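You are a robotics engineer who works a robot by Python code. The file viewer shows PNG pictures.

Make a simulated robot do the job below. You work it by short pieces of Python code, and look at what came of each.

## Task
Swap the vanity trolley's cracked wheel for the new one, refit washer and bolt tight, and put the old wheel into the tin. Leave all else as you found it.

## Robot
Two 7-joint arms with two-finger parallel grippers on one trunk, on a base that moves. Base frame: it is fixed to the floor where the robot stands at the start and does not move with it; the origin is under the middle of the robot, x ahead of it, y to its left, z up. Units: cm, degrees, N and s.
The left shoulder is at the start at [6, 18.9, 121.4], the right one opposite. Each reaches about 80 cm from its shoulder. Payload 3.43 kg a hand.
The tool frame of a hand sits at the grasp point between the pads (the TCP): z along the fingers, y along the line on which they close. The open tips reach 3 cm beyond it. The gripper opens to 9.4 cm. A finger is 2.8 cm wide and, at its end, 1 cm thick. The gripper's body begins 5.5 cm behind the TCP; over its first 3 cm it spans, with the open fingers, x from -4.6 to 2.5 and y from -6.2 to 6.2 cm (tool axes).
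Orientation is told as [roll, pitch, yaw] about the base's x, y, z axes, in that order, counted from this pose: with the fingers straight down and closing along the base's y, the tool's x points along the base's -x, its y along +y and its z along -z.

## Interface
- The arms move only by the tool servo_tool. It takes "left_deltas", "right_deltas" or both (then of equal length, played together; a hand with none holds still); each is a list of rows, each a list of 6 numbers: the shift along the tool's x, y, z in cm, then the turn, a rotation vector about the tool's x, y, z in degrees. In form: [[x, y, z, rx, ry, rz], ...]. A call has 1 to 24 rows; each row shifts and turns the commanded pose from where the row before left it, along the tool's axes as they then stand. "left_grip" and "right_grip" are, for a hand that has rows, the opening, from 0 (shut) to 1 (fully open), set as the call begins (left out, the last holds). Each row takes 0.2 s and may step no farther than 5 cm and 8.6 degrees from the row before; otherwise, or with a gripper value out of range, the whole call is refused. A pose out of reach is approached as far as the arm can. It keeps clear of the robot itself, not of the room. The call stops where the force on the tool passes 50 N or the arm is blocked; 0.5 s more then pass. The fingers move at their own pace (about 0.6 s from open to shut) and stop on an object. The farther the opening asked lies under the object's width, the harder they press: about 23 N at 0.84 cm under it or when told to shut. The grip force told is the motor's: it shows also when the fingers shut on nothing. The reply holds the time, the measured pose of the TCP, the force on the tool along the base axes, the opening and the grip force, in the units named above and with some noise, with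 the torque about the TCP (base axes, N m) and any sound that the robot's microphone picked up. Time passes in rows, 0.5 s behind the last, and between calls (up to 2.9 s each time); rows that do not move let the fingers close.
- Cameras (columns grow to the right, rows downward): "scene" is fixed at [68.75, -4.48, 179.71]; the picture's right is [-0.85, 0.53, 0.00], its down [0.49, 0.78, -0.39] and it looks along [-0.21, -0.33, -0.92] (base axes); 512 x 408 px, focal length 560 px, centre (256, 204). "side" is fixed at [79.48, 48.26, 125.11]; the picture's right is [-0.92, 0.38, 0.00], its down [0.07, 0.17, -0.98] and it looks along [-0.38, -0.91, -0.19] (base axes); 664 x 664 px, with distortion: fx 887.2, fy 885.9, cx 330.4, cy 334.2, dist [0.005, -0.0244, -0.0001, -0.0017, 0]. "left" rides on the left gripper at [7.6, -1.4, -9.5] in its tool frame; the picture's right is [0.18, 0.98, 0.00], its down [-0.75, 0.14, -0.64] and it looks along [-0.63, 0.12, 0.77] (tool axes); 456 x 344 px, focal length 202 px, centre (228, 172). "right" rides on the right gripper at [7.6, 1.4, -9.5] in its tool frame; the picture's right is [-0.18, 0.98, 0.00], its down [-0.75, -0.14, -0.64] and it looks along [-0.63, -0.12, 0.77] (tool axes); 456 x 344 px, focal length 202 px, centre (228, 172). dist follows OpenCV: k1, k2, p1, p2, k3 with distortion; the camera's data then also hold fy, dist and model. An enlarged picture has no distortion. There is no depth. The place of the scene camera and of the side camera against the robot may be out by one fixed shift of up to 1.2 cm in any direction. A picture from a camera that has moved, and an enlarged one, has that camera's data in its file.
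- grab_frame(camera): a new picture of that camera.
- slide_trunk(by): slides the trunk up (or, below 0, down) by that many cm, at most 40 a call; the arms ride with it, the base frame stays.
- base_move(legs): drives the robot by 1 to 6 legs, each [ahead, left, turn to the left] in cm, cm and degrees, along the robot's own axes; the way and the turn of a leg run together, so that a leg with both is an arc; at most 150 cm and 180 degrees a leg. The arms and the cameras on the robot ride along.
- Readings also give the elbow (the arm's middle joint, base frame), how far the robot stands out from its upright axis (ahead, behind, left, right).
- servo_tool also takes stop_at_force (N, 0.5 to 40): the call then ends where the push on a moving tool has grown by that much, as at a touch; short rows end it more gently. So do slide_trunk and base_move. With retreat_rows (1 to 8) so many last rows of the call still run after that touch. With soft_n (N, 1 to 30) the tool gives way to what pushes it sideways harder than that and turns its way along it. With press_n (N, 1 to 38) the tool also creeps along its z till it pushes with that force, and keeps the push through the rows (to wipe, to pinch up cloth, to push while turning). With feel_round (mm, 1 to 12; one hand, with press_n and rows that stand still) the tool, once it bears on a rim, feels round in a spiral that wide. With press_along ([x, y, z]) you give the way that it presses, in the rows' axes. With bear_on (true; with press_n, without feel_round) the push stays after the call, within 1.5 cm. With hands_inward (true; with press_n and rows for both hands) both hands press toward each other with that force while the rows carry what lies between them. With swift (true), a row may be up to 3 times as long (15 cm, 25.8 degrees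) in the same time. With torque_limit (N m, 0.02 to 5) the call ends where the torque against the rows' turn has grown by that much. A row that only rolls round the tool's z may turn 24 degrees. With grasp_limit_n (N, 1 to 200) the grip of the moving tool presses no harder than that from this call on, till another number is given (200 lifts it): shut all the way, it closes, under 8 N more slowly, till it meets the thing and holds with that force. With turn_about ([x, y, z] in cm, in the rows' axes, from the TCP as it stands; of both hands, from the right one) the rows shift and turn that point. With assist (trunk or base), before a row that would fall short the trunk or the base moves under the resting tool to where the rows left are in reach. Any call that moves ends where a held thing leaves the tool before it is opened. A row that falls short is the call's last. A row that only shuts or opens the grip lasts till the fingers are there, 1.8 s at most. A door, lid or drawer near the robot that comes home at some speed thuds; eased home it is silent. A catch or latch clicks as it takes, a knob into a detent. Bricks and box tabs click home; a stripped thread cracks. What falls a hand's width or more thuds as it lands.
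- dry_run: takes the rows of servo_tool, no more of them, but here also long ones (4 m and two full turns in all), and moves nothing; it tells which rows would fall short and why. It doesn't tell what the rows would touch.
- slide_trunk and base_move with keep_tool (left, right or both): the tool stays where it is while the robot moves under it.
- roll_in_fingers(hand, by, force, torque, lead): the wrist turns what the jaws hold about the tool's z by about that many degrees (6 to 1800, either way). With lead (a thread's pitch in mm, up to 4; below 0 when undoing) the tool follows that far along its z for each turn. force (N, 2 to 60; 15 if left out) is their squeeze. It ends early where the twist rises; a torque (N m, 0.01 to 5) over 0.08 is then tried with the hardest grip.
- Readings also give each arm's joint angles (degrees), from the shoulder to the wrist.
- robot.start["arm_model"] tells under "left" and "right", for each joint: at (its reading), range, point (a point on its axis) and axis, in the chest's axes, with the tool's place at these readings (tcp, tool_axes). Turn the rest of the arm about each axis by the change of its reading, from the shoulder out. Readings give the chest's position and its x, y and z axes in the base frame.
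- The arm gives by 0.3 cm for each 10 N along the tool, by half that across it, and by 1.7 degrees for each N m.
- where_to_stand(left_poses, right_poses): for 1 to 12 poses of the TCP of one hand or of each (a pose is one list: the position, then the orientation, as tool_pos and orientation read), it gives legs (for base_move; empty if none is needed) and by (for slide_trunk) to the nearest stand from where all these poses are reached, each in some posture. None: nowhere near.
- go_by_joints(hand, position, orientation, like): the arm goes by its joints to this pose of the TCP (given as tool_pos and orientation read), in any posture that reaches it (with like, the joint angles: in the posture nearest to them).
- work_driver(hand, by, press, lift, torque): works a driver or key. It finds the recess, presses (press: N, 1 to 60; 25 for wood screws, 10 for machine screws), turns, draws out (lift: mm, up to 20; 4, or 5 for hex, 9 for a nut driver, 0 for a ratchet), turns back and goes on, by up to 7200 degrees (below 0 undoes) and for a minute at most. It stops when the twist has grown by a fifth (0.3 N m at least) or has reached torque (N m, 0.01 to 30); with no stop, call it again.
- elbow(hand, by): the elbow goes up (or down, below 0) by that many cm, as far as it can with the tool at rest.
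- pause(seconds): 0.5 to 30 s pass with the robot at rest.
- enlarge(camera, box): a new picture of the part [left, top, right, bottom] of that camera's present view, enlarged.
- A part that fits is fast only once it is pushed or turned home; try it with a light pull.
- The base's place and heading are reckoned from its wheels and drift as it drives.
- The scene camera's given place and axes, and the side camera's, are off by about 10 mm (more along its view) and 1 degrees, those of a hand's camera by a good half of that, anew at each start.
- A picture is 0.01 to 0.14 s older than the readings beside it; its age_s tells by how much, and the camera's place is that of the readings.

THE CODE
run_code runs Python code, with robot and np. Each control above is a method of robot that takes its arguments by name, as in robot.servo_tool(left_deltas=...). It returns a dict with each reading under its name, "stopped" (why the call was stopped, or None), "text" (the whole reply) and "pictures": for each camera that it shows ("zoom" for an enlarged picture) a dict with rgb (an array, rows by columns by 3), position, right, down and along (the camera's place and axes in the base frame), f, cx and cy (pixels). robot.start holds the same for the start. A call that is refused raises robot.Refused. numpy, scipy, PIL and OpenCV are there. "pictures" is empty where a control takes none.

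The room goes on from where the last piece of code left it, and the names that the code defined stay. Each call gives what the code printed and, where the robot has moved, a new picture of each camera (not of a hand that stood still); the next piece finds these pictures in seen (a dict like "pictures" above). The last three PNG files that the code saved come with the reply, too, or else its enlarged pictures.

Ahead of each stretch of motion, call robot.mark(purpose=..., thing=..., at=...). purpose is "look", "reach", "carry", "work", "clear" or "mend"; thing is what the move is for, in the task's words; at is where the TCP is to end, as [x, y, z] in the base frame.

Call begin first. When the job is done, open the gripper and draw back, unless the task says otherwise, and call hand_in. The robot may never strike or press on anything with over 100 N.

Request:
begin()

```text
The code runs in /workdir/runs/start0.
time: 0.0
left_tool_pos: [43.86, 4.73, 115.87]
left_orientation: [0.1, 0.2, 0.0]
left_contact_force: [-0.3, -0.2, -0.9]
left_torque: [0.0, -0.02, -0.01]
left_gripper_width: 9.4
left_grip_force: 0.0
left_joint angles: [-20.5, 24.5, -1.3, 101.8, 0.0, 55.0, 20.5]
left_elbow: [20.97, 13.28, 149.1]
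right_tool_pos: [31.14, -34.77, 116.45]
right_orientation: [-0.1, 0.1, 0.0]
right_contact_force: [0.0, -0.6, -0.1]
right_torque: [0.0, -0.02, 0.05]
right_gripper_width: 9.39
right_grip_force: 0.0
right_joint angles: [32.3, 0.7, 11.1, 119.1, 0.0, 49.1, -32.3]
right_elbow: [11.93, -22.39, 152.41]
trunk travel left (down, up): [-78.6, 20.4]
robot x, y, heading: [-0.02, 0.16, 0.4]
stands out: [48.7, 23.0, 27.2, 41.0]
chest position: [0.11, -0.17, 121.43]
chest axes: [[1.0, 0.0, -0.0011], [0.0, 1.0, 0.0007], [0.0011, -0.0007, 1.0]]
at 0 s; pictures: scene, right, left, side
```

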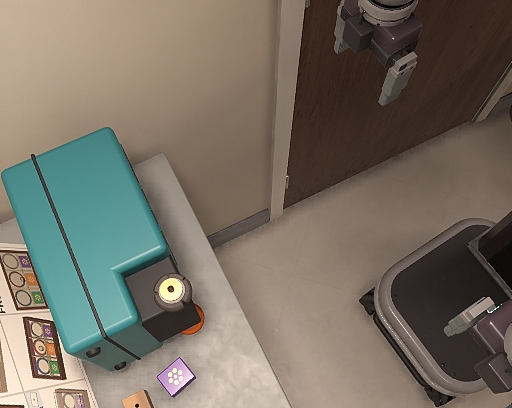

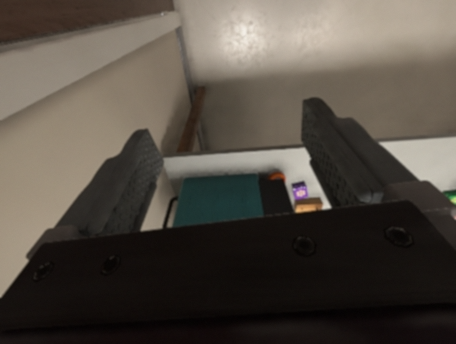

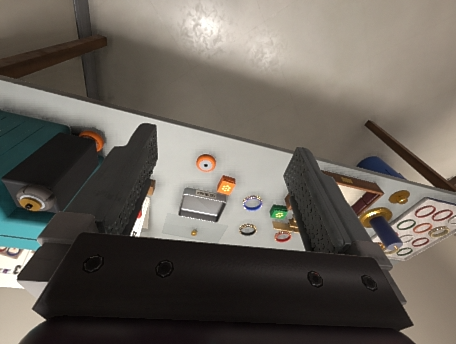

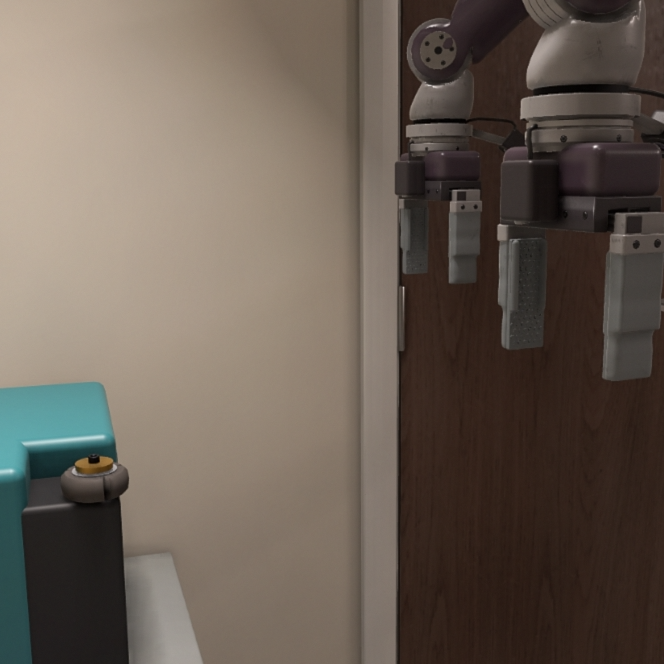

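```python
from PIL import Image
import numpy as np
print(robot.start.keys())
for k,v in robot.start['pictures'].items():
    print(k,{a:(b if a!='rgb' else b.shape) for a,b in v.items()})
print(robot.start['arm_model'])
def zoom(cam,box,name):
    r=robot.enlarge(camera=cam,box=box)
    p=r['pictures']['zoom']
    Image.fromarray(p['rgb']).save(name+'.png')
    return p
z1=zoom('scene',[110,240,230,360],'z1')
z2=zoom('side',[40,425,160,545],'z2')
z3=zoom('left',[150,130,320,260],'z3')
print({a:(b if a!='rgb' else b.shape) for a,b in z1.items()})
```

```text
dict_keys(['stopped', 'text', 'time', 'left_tool_pos', 'left_orientation', 'left_contact_force', 'left_torque', 'left_gripper_width', 'left_grip_force', 'left_joint angles', 'left_elbow', 'right_tool_pos', 'right_orientation', 'right_contact_force', 'right_torque', 'right_gripper_width', 'right_grip_force', 'right_joint angles', 'right_elbow', 'trunk travel left (down, up)', 'robot x, y, heading', 'stands out', 'chest position', 'chest axes', 'pictures', 'arm_model'])
scene {'position': array([ 68.75,  -4.48, 179.71]), 'right': array([-0.8475,  0.5308,  0.    ]), 'down': array([ 0.4888,  0.7804, -0.3899]), 'along': array([-0.207 , -0.3305, -0.9208]), 'f': 560.5, 'cx': 256.0, 'cy': 204.0, 'age_s': 0.027, 'rgb': (408, 512, 3)}
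right {'position': array([ 23.36, -33.38, 125.92]), 'right': array([ 1.835e-01,  9.830e-01, -9.000e-04]), 'down': array([ 0.754 , -0.1401,  0.6418]), 'along': array([ 0.6308, -0.1184, -0.7669]), 'f': 201.8, 'cx': 228.0, 'cy': 172.0, 'age_s': 0.041, 'rgb': (344, 456, 3)}
left {'position': array([ 36.05,   3.31, 125.4 ]), 'right': array([-0.1823,  0.9832,  0.0014]), 'down': array([0.7552, 0.1391, 0.6405]), 'along': array([ 0.6296,  0.1178, -0.7679]), 'f': 201.8, 'cx': 228.0, 'cy': 172.0, 'age_s': 0.05, 'rgb': (344, 456, 3)}
side {'position': array([ 79.48,  48.26, 125.11]), 'right': array([-0.9238,  0.3828,  0.    ]), 'down': array([ 0.0715,  0.1725, -0.9824]), 'along': array([-0.3761, -0.9076, -0.1868]), 'f': 887.2, 'cx': 330.4, 'cy': 334.2, 'fy': 885.9, 'dist': array([ 0.005 , -0.0244, -0.0001, -0.0017,  0.    ]), 'model': 'radial', 'age_s': 0.04, 'rgb': (664, 664, 3)}
{'left': {'at': [-20.5, 24.46, -1.26, 101.79, -0.01, 55.01, 20.5], 'range': [[-129.0, 129.0], [-18.0, 155.0], [-26.0, 95.0], [2.0, 147.0], [-164.0, 164.0], [-115.0, 55.0], [-172.0, 172.0]], 'point': [[5.88, 18.97, -9.97], [5.86, 18.97, 0.03], [12.01, 16.68, 14.49], [20.84, 13.39, 27.73], [29.34, 10.2, 25.62], [43.47, 4.92, 15.09], [43.48, 4.91, 8.09]], 'axis': [[-0.0011, 0.0007, 1.0], [0.3502, 0.9367, -0.0003], [0.3502, 0.9367, -0.0003], [0.3502, 0.9367, -0.0003], [-0.768, 0.2873, 0.5724], [0.3503, 0.9366, -0.0002], [-0.0012, 0.0007, 1.0]], 'slides': [False, False, False, False, False, False, False], 'tcp': [43.49, 4.9, -5.41], 'tool_axes': [[-1.0, 0.0, -0.0012], [0.0, 1.0, -0.0007], [0.0012, -0.0007, -1.0]]}, 'right': {'at': [32.33, 0.69, 11.08, 119.11, -0.01, 49.12, -32.32], 'range': [[-129.0, 129.0], [-18.0, 155.0], [-26.0, 95.0], [2.0, 147.0], [-164.0, 164.0], [-115.0, 55.0], [-172.0, 172.0]], 'point':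 [[5.88, -18.8, -9.94], [5.86, -18.79, 0.06], [6.01, -18.88, 15.94], [11.6, -22.42, 30.78], [19.05, -27.13, 27.75], [30.81, -34.58, 15.73], [30.82, -34.59, 8.73]], 'axis': [[0.0011, -0.0007, -1.0], [0.5347, 0.845, 0.0], [0.5347, 0.845, 0.0], [0.5347, 0.845, 0.0], [0.6396, -0.4048, -0.6534], [0.5347, 0.8451, -0.0001], [0.0011, -0.0008, -1.0]], 'slides': [False, False, False, False, False, False, False], 'tcp': [30.84, -34.6, -4.77], 'tool_axes': [[-1.0, 0.0001, -0.0011], [0.0001, 1.0, -0.0008], [0.0011, -0.0008, -1.0]]}}
{'position': array([ 68.75,  -4.48, 179.71]), 'right': array([-0.8475,  0.5308,  0.    ]), 'down': array([ 0.4888,  0.7804, -0.3899]), 'along': array([-0.207 , -0.3305, -0.9208]), 'f': 1905.7, 'cx': 548.4, 'cy': -122.4, 'age_s': 0.027, 'rgb': (408, 512, 3)}
at 0 s; pictures: z1.png, z2.png, z3.png
```

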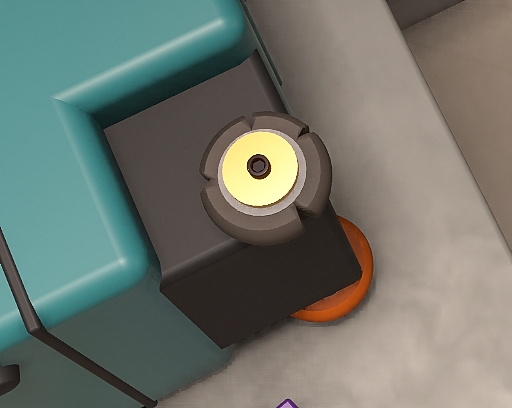

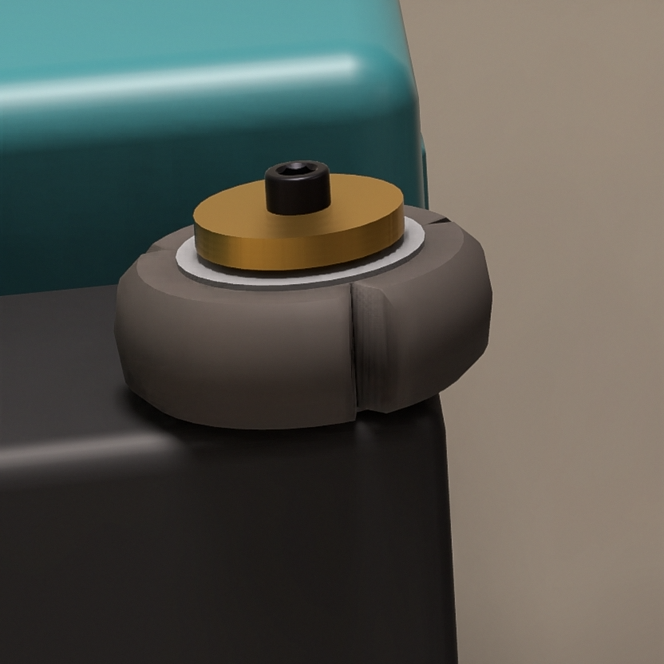

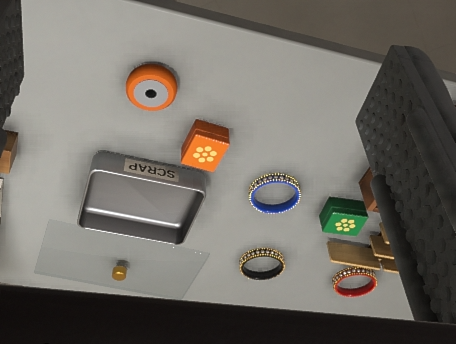

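```python
z1=zoom('scene',[60,308,220,408],'z1')
z2=zoom('right',[250,160,340,228],'z2')
z3=zoom('left',[0,100,170,260],'z3')
```

```text
at 0 s; pictures: z1.png, z2.png, z3.png
```

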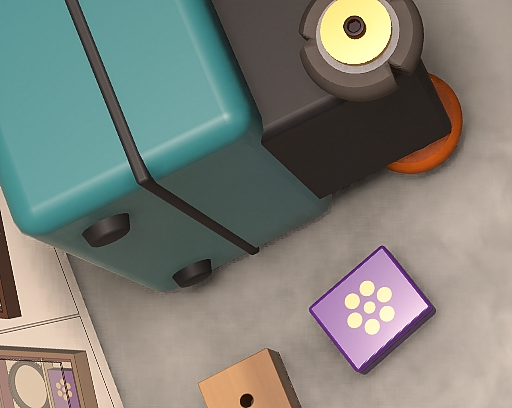

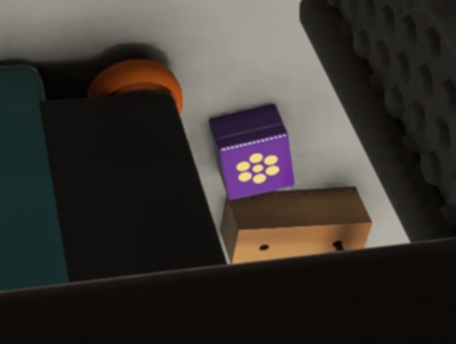

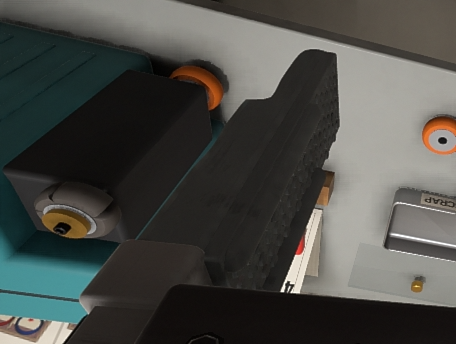

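```python
z1=zoom('left',[290,140,456,270],'z1')
z2=zoom('left',[160,180,240,245],'z2')
z3=zoom('scene',[0,230,130,408],'z3')
```

```text
at 0 s; pictures: z1.png, z2.png, z3.png
```

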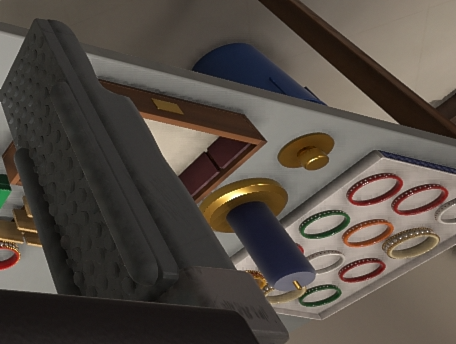

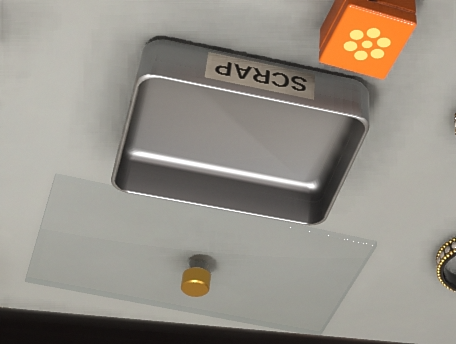

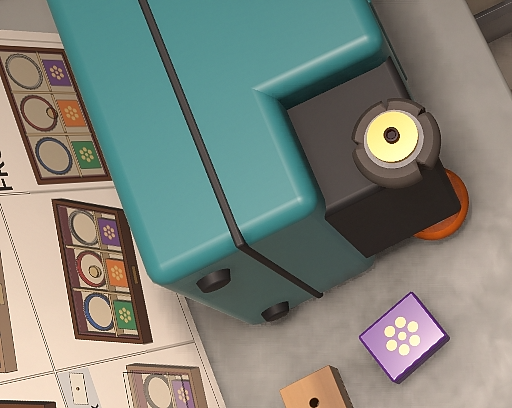

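```python
import cv2
from scipy.spatial.transform import Rotation as Rot
def ray(p,u,v):
    if 'dist' in p and p.get('dist') is not None and np.any(p['dist']):
        K=np.array([[p['f'],0,p['cx']],[0,p.get('fy',p['f']),p['cy']],[0,0,1]])
        x,y=cv2.undistortPoints(np.array([[[u,v]]],float),K,np.array(p['dist']))[0,0]
    else:
        x=(u-p['cx'])/p['f']; y=(v-p['cy'])/p.get('fy',p['f'])
    d=np.array(p['right'])*x+np.array(p['down'])*y+np.array(p['along'])
    return np.array(p['position'],float),d/np.linalg.norm(d)
def tri(*rays):
    A=np.zeros((3,3));b=np.zeros(3)
    for o,d in rays:
        M=np.eye(3)-np.outer(d,d);A+=M;b+=M@o
    X=np.linalg.solve(A,b)
    return X,[float(np.linalg.norm(np.cross(X-o,d))) for o,d in rays]
def onz(p,u,v,z):
    o,d=ray(p,u,v);return o+d*(z-o[2])/d[2]
def proj(p,X):
    d=np.array(X,float)-p['position'];z=d@p['along']
    return np.array([p['cx']+p['f']*(d@p['right'])/z,p['cy']+p.get('fy',p['f'])*(d@p['down'])/z])
np.set_printoptions(precision=2,suppress=True)
S0=robot.start['pictures']
a=zoom('scene',[146,263,198,315],'z1')
b=zoom('side',[55,435,135,515],'z2')
c=zoom('left',[5,175,65,225],'z3')
for p in (a,b,c): print(p['f'],p['cx'],p['cy'],p['rgb'].shape)
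```

```text
4397.7 915.1 -462.9 (408, 512, 3)
7356.1 2280.1 -836.1 (664, 664, 3)
1388.7 1555.8 -20.6 (344, 456, 3)
at 0 s; pictures: z1.png, z2.png, z3.png
```

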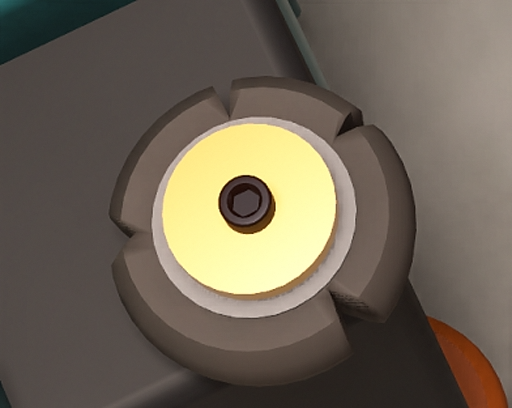

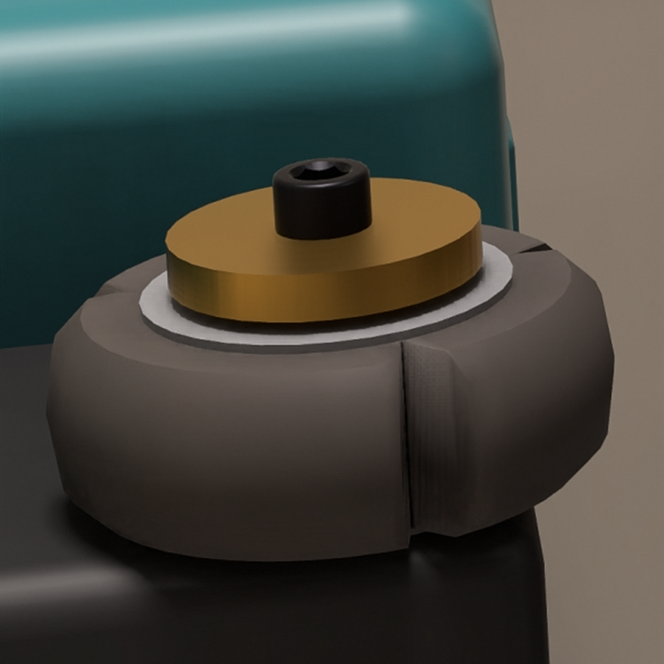

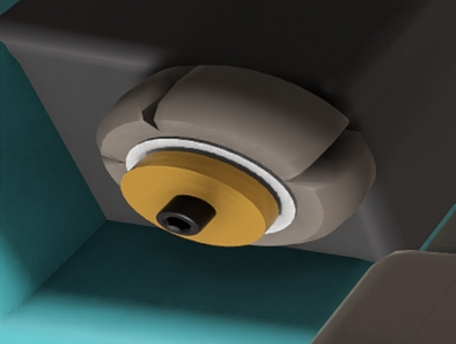

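```python
ra,rb,rc=ray(a,244.5,201),ray(b,321,171),ray(c,177.5,222)
print(tri(ra,rb,rc));print(tri(ra,rb));print(tri(ra,rc));print(tri(rb,rc))
X=tri(ra,rb,rc)[0]
for n,p,ws in (('scene',a,(51,174,204,304)),('side',b,(98,316,374,565))):
    z=(X-p['position'])@p['along'];print(n,z,np.linalg.norm(X-p['position']),[w*z/p['f'] for w in ws])
# table corner
print('corner',tri(ray(S0['scene'],164,153),ray(S0['side'],171,553)))
print('corner',tri(ray(S0['scene'],164,153),ray(S0['side'],171,553),ray(S0['right'],163,157)))
# purple box
print('purple',tri(ray(S0['scene'],175.5,377.5),ray(S0['right'],300.8,193.2)))
print('hole',tri(ray(S0['scene'],137,406),ray(S0['right'],302,208.7)))
```

```text
(array([ 69.68, -27.46, 101.06]), [1.371791264367506, 0.832302427307027, 0.8952808117752104])
(array([ 69.27, -28.48, 100.03]), [0.8466450947584453, 0.8466450947584551])
(array([ 68.91, -26.89, 102.36]), [0.8799213933324443, 0.8799213933324479])
(array([ 70.44, -27.09, 100.96]), [0.4083672110802996, 0.40836721108030233])
scene 79.82189087231669 81.94213096367493 [np.float64(0.92569216510634), np.float64(3.1582438574216307), np.float64(3.70276866042536), np.float64(5.5178513371044575)]
side 76.89865440258275 80.04601704990701 [np.float64(1.024465155646757), np.float64(3.30337744065689), np.float64(3.9096935531825214), np.float64(5.906355234085895)]
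corner (array([ 55.91, -62.97,  73.93]), [0.5948188008434191, 0.5948188008433996])
corner (array([ 56.15, -61.31,  74.7 ]), [1.185935189765523, 0.6967248912417198, 1.087269112816613])
purple (array([ 74.73, -19.54,  80.04]), [0.8078945513976462, 0.8078945513976555])
hole (array([ 82.38, -18.89,  80.35]), [0.8084660952774314, 0.8084660952774406])
at 0 s; pictures: none, as the robot has not moved
```

```python
L=S0['left']
for n,(u,v),z in (('newwheel',(206.3,164.7),77),('tin',(202,206),78),('orange box',(226.5,187),79),('glassknob',(194.4,232),77),('edge1',(100,108),75),('edge2',(280,150),75),('block',(155,187),80),('red',(140,215),90),('bangle',(253,203),76),('lower wheel',(91,141),76.5)):
    print(n,onz(L,u,v,z))
Sx=S0['scene']
for n,(u,v),z in (('edge',(290,407),74.5),('case c1',(110,128),104),('case c2',(2,175),104),('case c3',(72,355),104),('case c4',(165,250),104),('case c5',(135,318),104),('inner',(112,268),104),('shelf1',(125,277),97.5),('shelf2',(143,323),97.5),('shelf3',(170,255),97.5)):
    print(n,onz(Sx,u,v,z))
print('casec1',tri(ray(Sx,110,129),ray(S0['side'],100,384)))
z3=zoom('left',[120,170,180,240],'z3')
z2=zoom('scene',[340,190,512,408],'z2')
z1=zoom('right',[285,190,330,220],'z1')
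```

```text
newwheel [74.09  3.74 77.  ]
tin [92.08  4.36 78.  ]
orange box [80.31 11.09 79.  ]
glassknob [110.15   2.93  77.  ]
edge1 [ 62.27 -25.21  75.  ]
edge2 [66.16 24.74 75.  ]
block [ 83.4  -11.02  80.  ]
red [ 84.78 -12.45  90.  ]
bangle [89.41 22.57 76.  ]
lower wheel [ 71.99 -28.89  76.5 ]
edge [60.69 -6.03 74.5 ]
case c1 [ 64.17 -54.6  104.  ]
case c2 [ 81.51 -55.88 104.  ]
case c3 [ 83.72 -26.22 104.  ]
case c4 [ 66.42 -32.5  104.  ]
case c5 [ 74.46 -26.16 104.  ]
inner [ 73.97 -34.11 104.  ]
shelf1 [ 73.38 -34.34  97.5 ]
shelf2 [ 74.29 -26.75  97.5 ]
shelf3 [ 65.96 -33.79  97.5 ]
casec1 (array([ 64.68, -57.61,  99.37]), [0.7182425746786125, 0.7182425746786028])
at 0 s; pictures: z3.png, z2.png, z1.png
```

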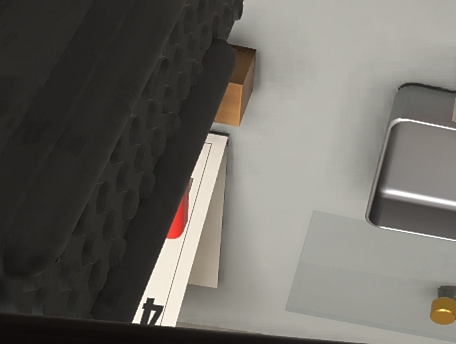

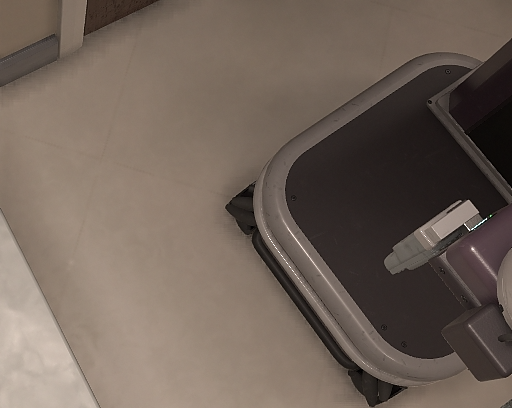

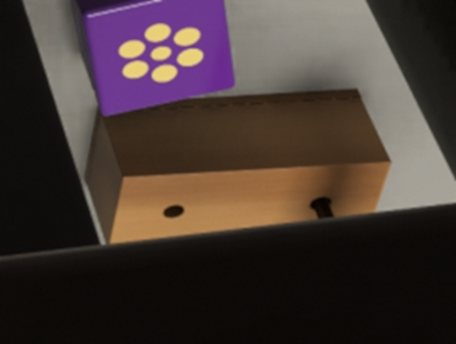

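```python
from scipy.optimize import least_squares
AM=robot.start['arm_model']
R0=np.diag([-1.,1,-1])
def Rof(o): return Rot.from_euler('xyz',o,degrees=True).as_matrix()@R0
def oof(R): return Rot.from_matrix(R@R0.T).as_euler('xyz',degrees=True)
def fk(h,q,pts=False):
    m=AM[h];R=np.eye(3);t=np.zeros(3);P=[]
    for i in range(7):
        ax=np.array(m['axis'][i]);ax/=np.linalg.norm(ax);p=np.array(m['point'][i])
        P.append(R@p+t)
        Ri=Rot.from_rotvec(ax*np.radians(q[i]-m['at'][i])).as_matrix()
        t=t+R@(p-Ri@p);R=R@Ri
    out=R@np.array(m['tcp'])+t,R@np.array(m['tool_axes']).T
    return out+(np.array(P),) if pts else out
def ik(h,pos,ori,chest,q0=None):
    m=AM[h];lo,hi=np.array(m['range']).T
    Rt=Rof(ori);pt=np.array(pos)-np.array(chest)
    def f(q):
        p,R=fk(h,q);return np.r_[p-pt,Rot.from_matrix(R@Rt.T).as_rotvec()*57.3]
    q0=np.clip(m['at'] if q0 is None else q0,lo+.1,hi-.1)
    s=least_squares(f,q0,bounds=(lo,hi));return s.x,np.linalg.norm(s.fun)
for bx,by in ((30,-12),(34,-12),(36,-10)):
  print(bx,by)
  for h,n,pos,ori in (('right','key',(82.7,-13.5,93),(0,0,0)),('right','keybolt',(70,-27,121),(0,0,0)),('left','wheel',(70,-27,101),(0,0,-20)),('left','above',(70,-27,112),(0,0,-20)),('left','tin',(91,4,80),(0,0,0)),('left','new',(74,4,78),(0,0,0)),('left','block',(82,-19,83),(0,0,0))):
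    ok=[cz for cz in range(101,142,4) if ik(h,pos,ori,(bx,by,cz))[1]<0.1]
    print('  ',h,n,ok)
r=robot.where_to_stand(left_poses=[[70,-27,101,0,0,-20],[70,-27,110,0,0,-20],[91,4,81,0,0,0],[74,4,78,0,0,0],[82,-19,83,0,0,0]],right_poses=[[82.7,-13.5,93,0,0,0],[70,-27,120,0,0,0]])
print(r['text'])
```

```text
30 -12
   right key [109, 113, 117, 121, 125, 129, 133, 137, 141]
   right keybolt [125, 129, 133, 137, 141]
   left wheel [113, 117, 121, 125, 129, 133, 137, 141]
   left above [125, 129, 133, 137, 141]
   left tin [105, 109, 113, 117, 121]
   left new [101, 105, 109, 113, 117, 121, 125, 129, 133, 137]
   left block [105, 109, 113, 117, 121, 125, 129]
34 -12
   right key [105, 109, 113, 117, 121, 125, 129, 133, 137, 141]
   right keybolt [125, 129, 133, 137, 141]
   left wheel [113, 117, 121, 125, 129, 133, 137, 141]
   left above [125, 129, 133, 137, 141]
   left tin [101, 105, 109, 113, 117, 121, 125, 129]
   left new [101, 105, 109, 113, 117, 121, 125, 129, 133, 137, 141]
   left block [101, 105, 109, 113, 117, 121, 125, 129, 133]
36 -10
   right key [101, 105, 109, 113, 117, 121, 125, 129, 133, 137, 141]
   right keybolt [125, 129, 133, 137, 141]
   left wheel [113, 117, 121, 125, 129, 133, 137, 141]
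   left above [125, 129, 133, 137, 141]
   left tin [101, 105, 109, 113, 117, 121, 125, 129, 133]
   left new [101, 105, 109, 113, 117, 121, 125, 129, 133, 137, 141]
   left block [101, 105, 109, 113, 117, 121, 125, 129, 133, 137]
legs: [[45.0, -7.5, 0.0], [0.0, 0.0, -15.0]]
by: 10.0
at 0 s; pictures: scene, side
```

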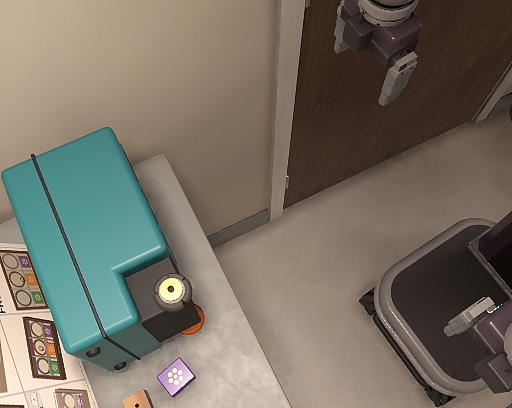

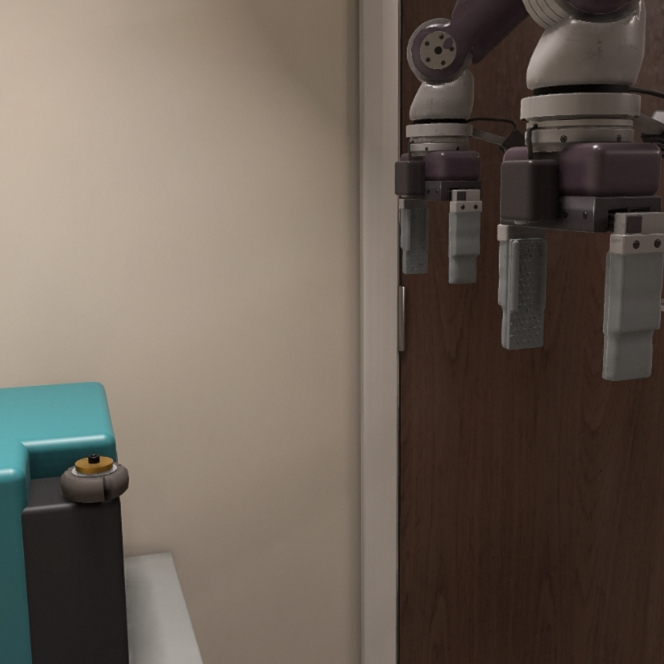

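```python
import pickle
SZ={'scene':(512,408),'side':(664,664),'left':(456,344),'right':(456,344)}
def mosaic(cam,n=4):
    W,H=SZ[cam];base=S0[cam]
    out=np.zeros((H*n,W*n,3),np.uint8)
    F=base['f']*n;CX=base['cx']*n;CY=base['cy']*n
    pos=[];rt=[];dn=[];al=[]
    for i in range(n):
        for j in range(n):
            p=robot.enlarge(camera=cam,box=[W*i//n,H*j//n,W*(i+1)//n,H*(j+1)//n])['pictures']['zoom']
            s=F/p['f']
            M=np.array([[s,0,CX-s*p['cx']+0.5*(s-1)],[0,s,CY-s*p['cy']+0.5*(s-1)]])
            w=cv2.warpAffine(p['rgb'],M,(W*n,H*n),flags=cv2.INTER_LINEAR,borderMode=cv2.BORDER_REPLICATE)
            out[H*j:H*(j+1),W*i:W*(i+1)]=w[H*j:H*(j+1),W*i:W*(i+1)]
            pos.append(p['position']);rt.append(p['right']);dn.append(p['down']);al.append(p['along'])
    return dict(rgb=out,f=F,cx=CX,cy=CY,position=np.mean(pos,0),right=np.mean(rt,0),down=np.mean(dn,0),along=np.mean(al,0),cam=cam,sd=np.std(pos,0))
def show(p,box=None,name='v1',size=900,marks=(),step=None,gain=1):
    im=p['rgb'];H,W=im.shape[:2]
    if box is None: box=[0,0,W,H]
    x0,y0,x1,y1=[int(v) for v in box];x0=max(x0,0);y0=max(y0,0);x1=min(x1,W);y1=min(y1,H)
    s=size/max(x1-x0,y1-y0)
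    c=cv2.resize(im[y0:y1,x0:x1],None,fx=s,fy=s,interpolation=cv2.INTER_CUBIC if s>1 else cv2.INTER_AREA).copy()
    if gain!=1: c=(255*(c/255.)**(1/gain)).astype(np.uint8)
    if step is None: step=[k for k in (5,10,20,50,100,200,500) if k*s>=55][0]
    for x in range(-(-x0//step)*step,x1,step):
        X=int(round((x-x0)*s));cv2.line(c,(X,0),(X,8),(255,255,0),1);cv2.putText(c,str(x),(X+2,20),0,.38,(255,255,0),1)
    for y in range(-(-y0//step)*step,y1,step):
        Y=int(round((y-y0)*s));cv2.line(c,(0,Y),(8,Y),(255,255,0),1);cv2.putText(c,str(y),(10,Y+4),0,.38,(255,255,0),1)
    for m in marks:
        cv2.drawMarker(c,(int(round((m[0]-x0)*s-.5)),int(round((m[1]-y0)*s-.5))),(0,255,0),cv2.MARKER_CROSS,9,1)
    Image.fromarray(c).save(name+'.png');print(name,'origin',x0,y0,'scale',round(s,4))
M={}
for cam in ('scene','side','left','right'): M[cam+'0']=mosaic(cam)
print(M['left0']['sd'],M['left0']['position'])
show(M['left0'],name='v1',size=1400)
show(M['side0'],[1500,700,2656,1600],name='v2',size=1156)
show(M['scene0'],[1250,0,1750,500],name='v3',size=1000)
```

```text
[0. 0. 0.] [ 36.05   3.31 125.4 ]
v1 origin 0 0 scale 0.7675
v2 origin 1500 700 scale 1.0
v3 origin 1250 0 scale 2.0
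at 0 s; pictures: v1.png, v2.png, v3.png
```

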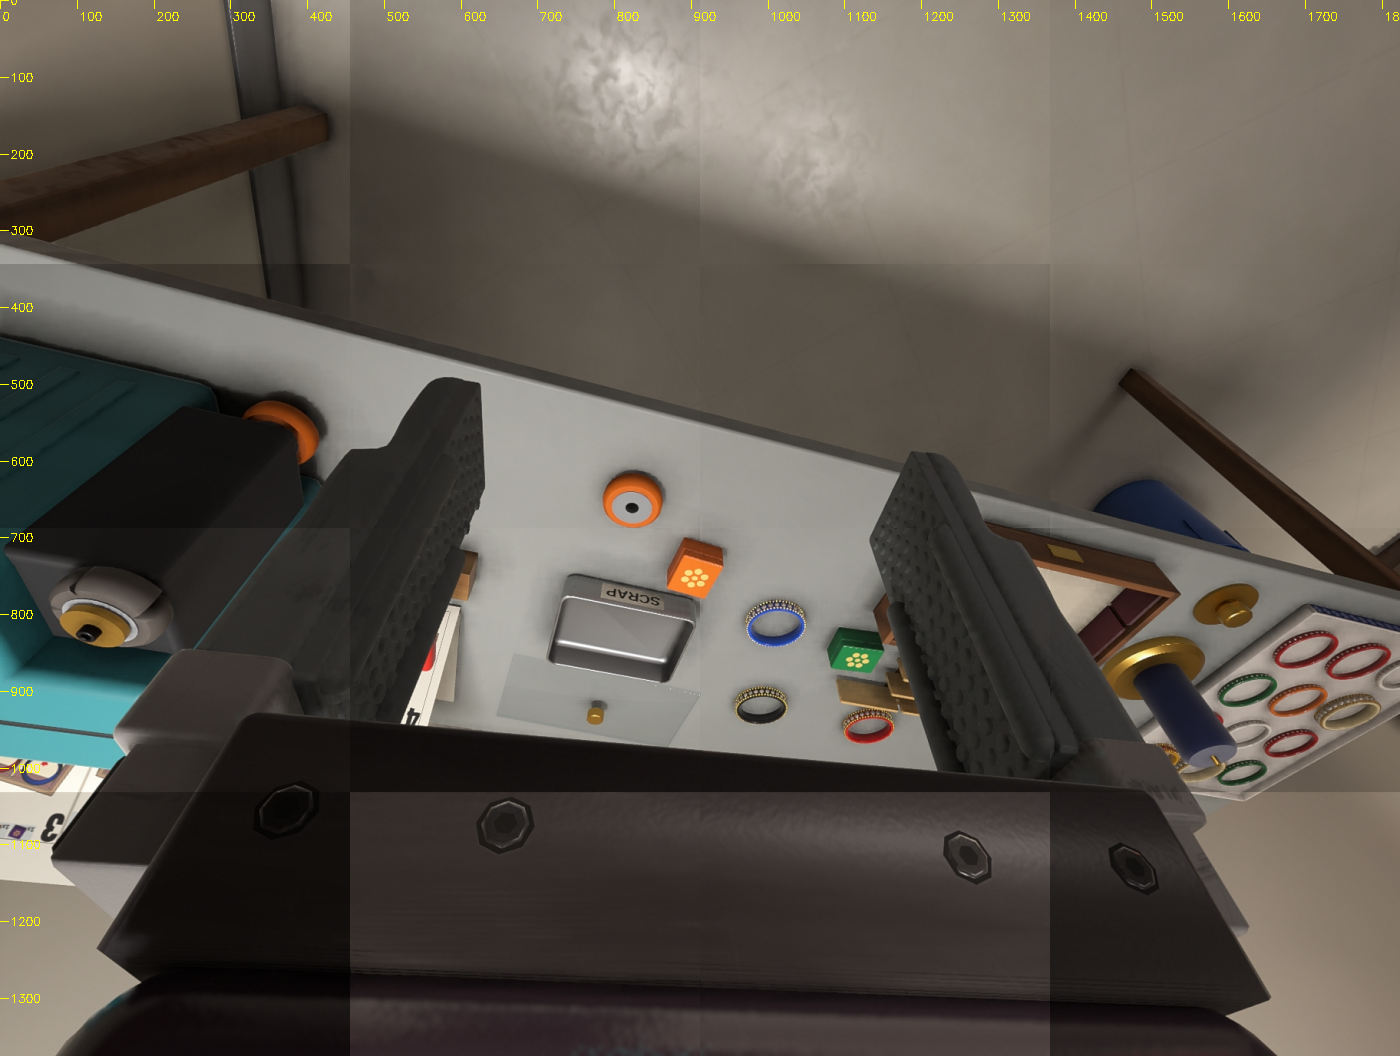

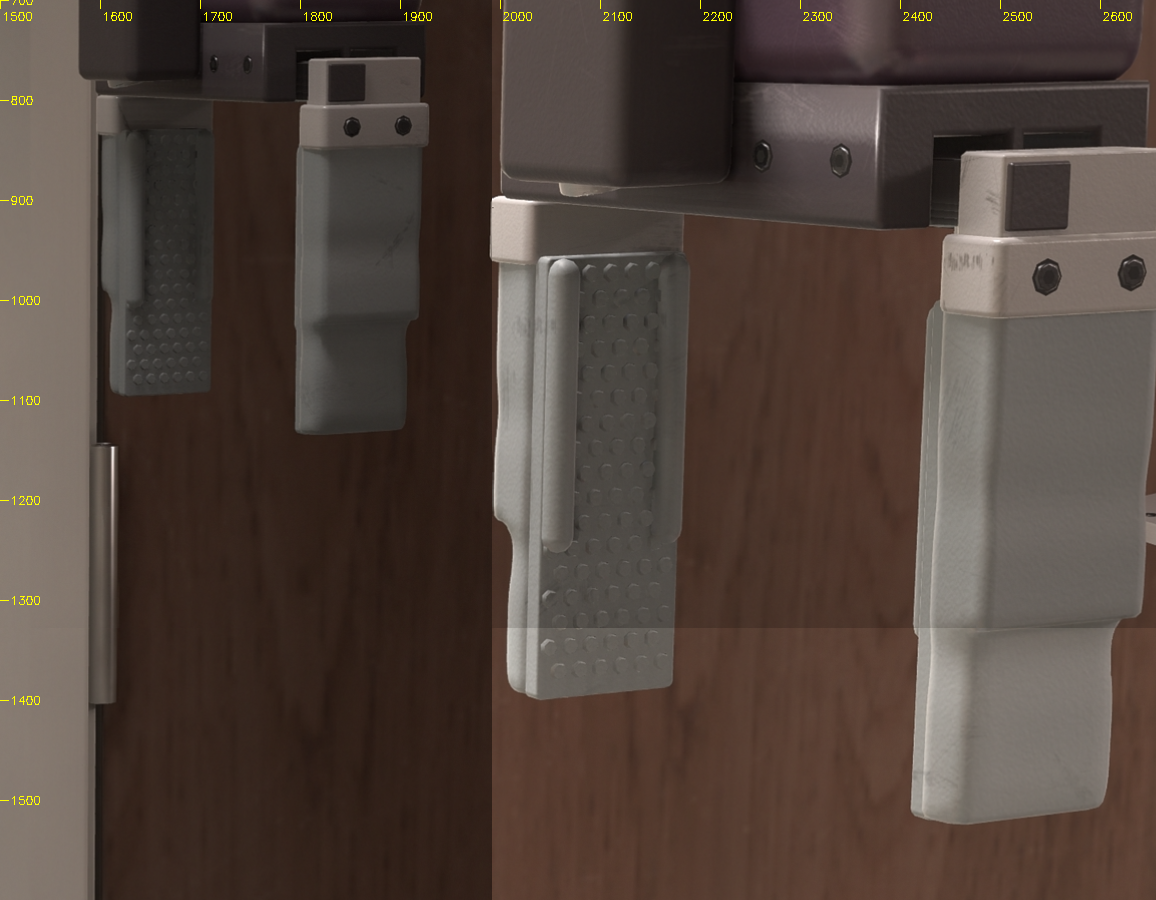

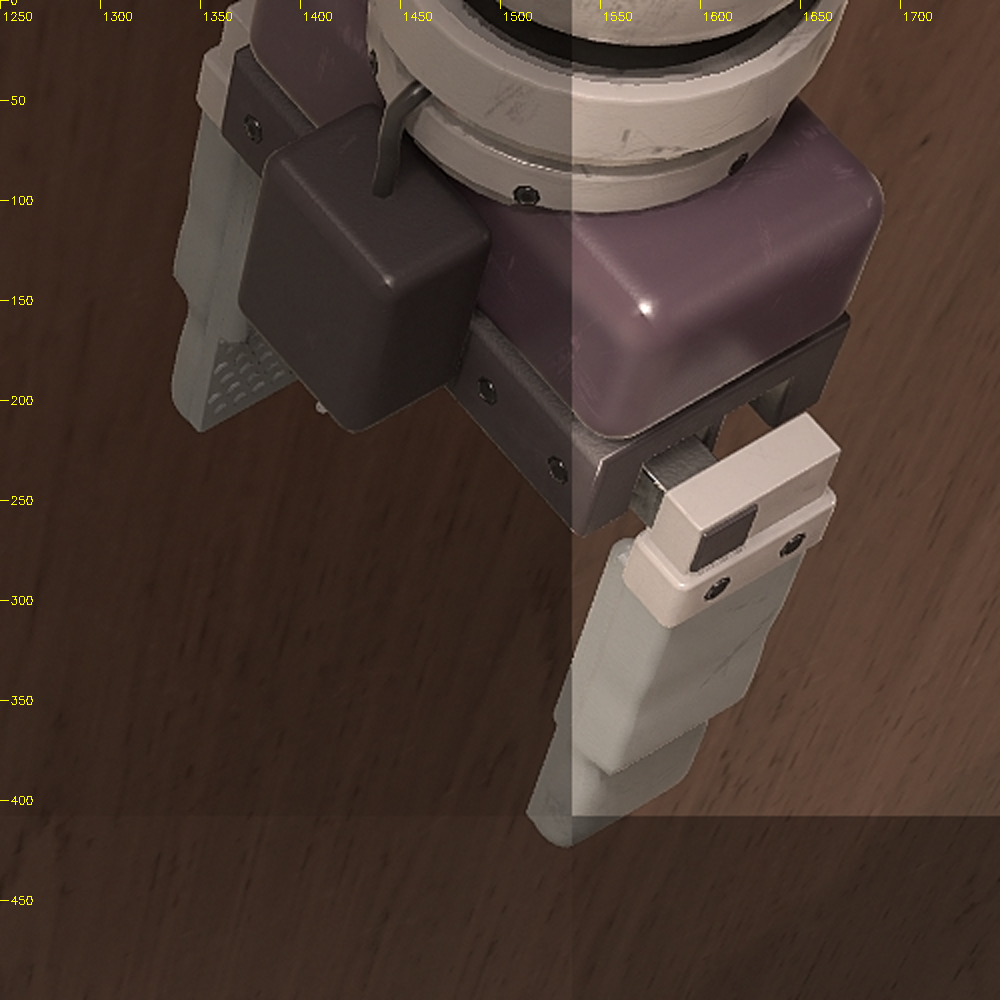

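```python
robot.mark(purpose='reach',thing='hex key for the bolt',at=[65,-47,123])
r=robot.slide_trunk(by=7)
r=robot.base_move(legs=[[34,-12,0]])
print(r['text'])
last=r
```

```text
time: 4.4
left_tool_pos: [77.75, -6.99, 122.86]
left_orientation: [0.1, 0.1, 0.4]
left_contact_force: [0.2, 0.2, 0.2]
left_torque: [-0.01, -0.01, 0.0]
left_gripper_width: 9.4
left_grip_force: 0.0
left_joint angles: [-20.5, 24.2, -0.9, 101.6, 0.0, 55.2, 20.6]
left_elbow: [54.66, 1.61, 155.99]
right_tool_pos: [65.33, -46.52, 123.51]
right_orientation: [0.1, 0.1, 0.4]
right_contact_force: [0.5, 0.5, 0.8]
right_torque: [0.01, 0.0, -0.01]
right_gripper_width: 9.39
right_grip_force: 0.0
right_joint angles: [32.4, 1.0, 10.2, 119.6, 0.0, 49.2, -32.4]
right_elbow: [45.89, -34.39, 159.19]
trunk travel left (down, up): [-85.6, 13.4]
robot x, y, heading: [33.93, -12.04, 0.4]
stands out: [48.7, 24.5, 27.2, 41.0]
chest position: [34.21, -12.12, 128.41]
chest axes: [[1.0, 0.0068, -0.0011], [-0.0068, 1.0, 0.0008], [0.0011, -0.0008, 1.0]]
at 4 s; pictures: scene, right, left, side
```

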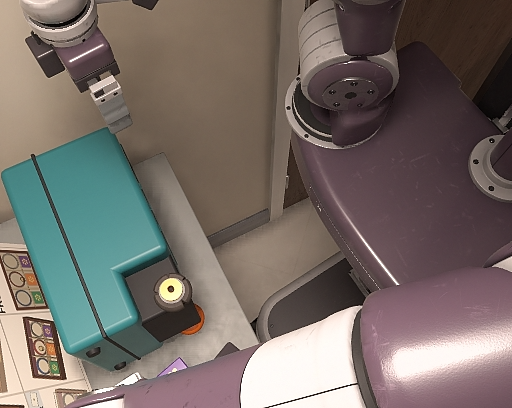

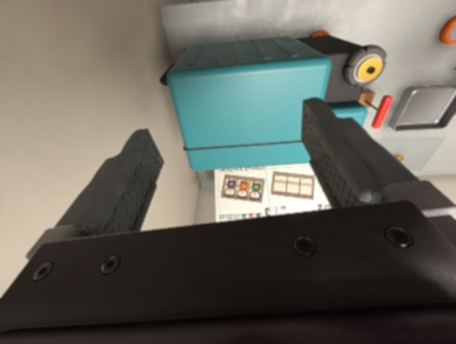

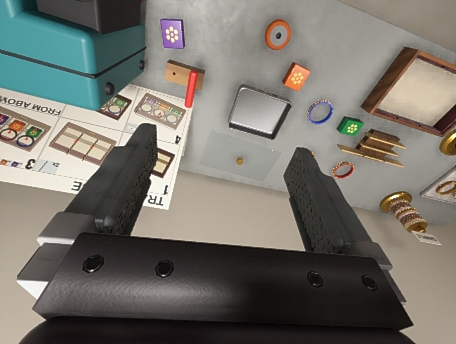

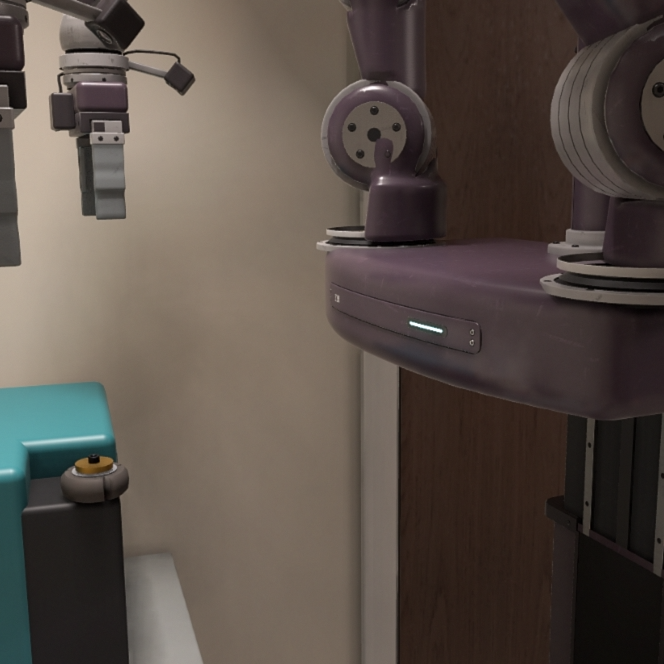

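```python
RD={'0':robot.start,'1':last}
for cam in ('scene','side','left','right'): M[cam+'1']=mosaic(cam)
show(M['left1'],[300,0,1500,900],name='v1',size=1400)
show(M['right1'],[1100,0,1824,700],name='v2',size=1400)
show(M['side1'],[0,200,900,1100],name='v3',size=1200)
```

```text
v1 origin 300 0 scale 1.1667
v2 origin 1100 0 scale 1.9337
v3 origin 0 200 scale 1.3333
at 4 s; pictures: v1.png, v2.png, v3.png
```

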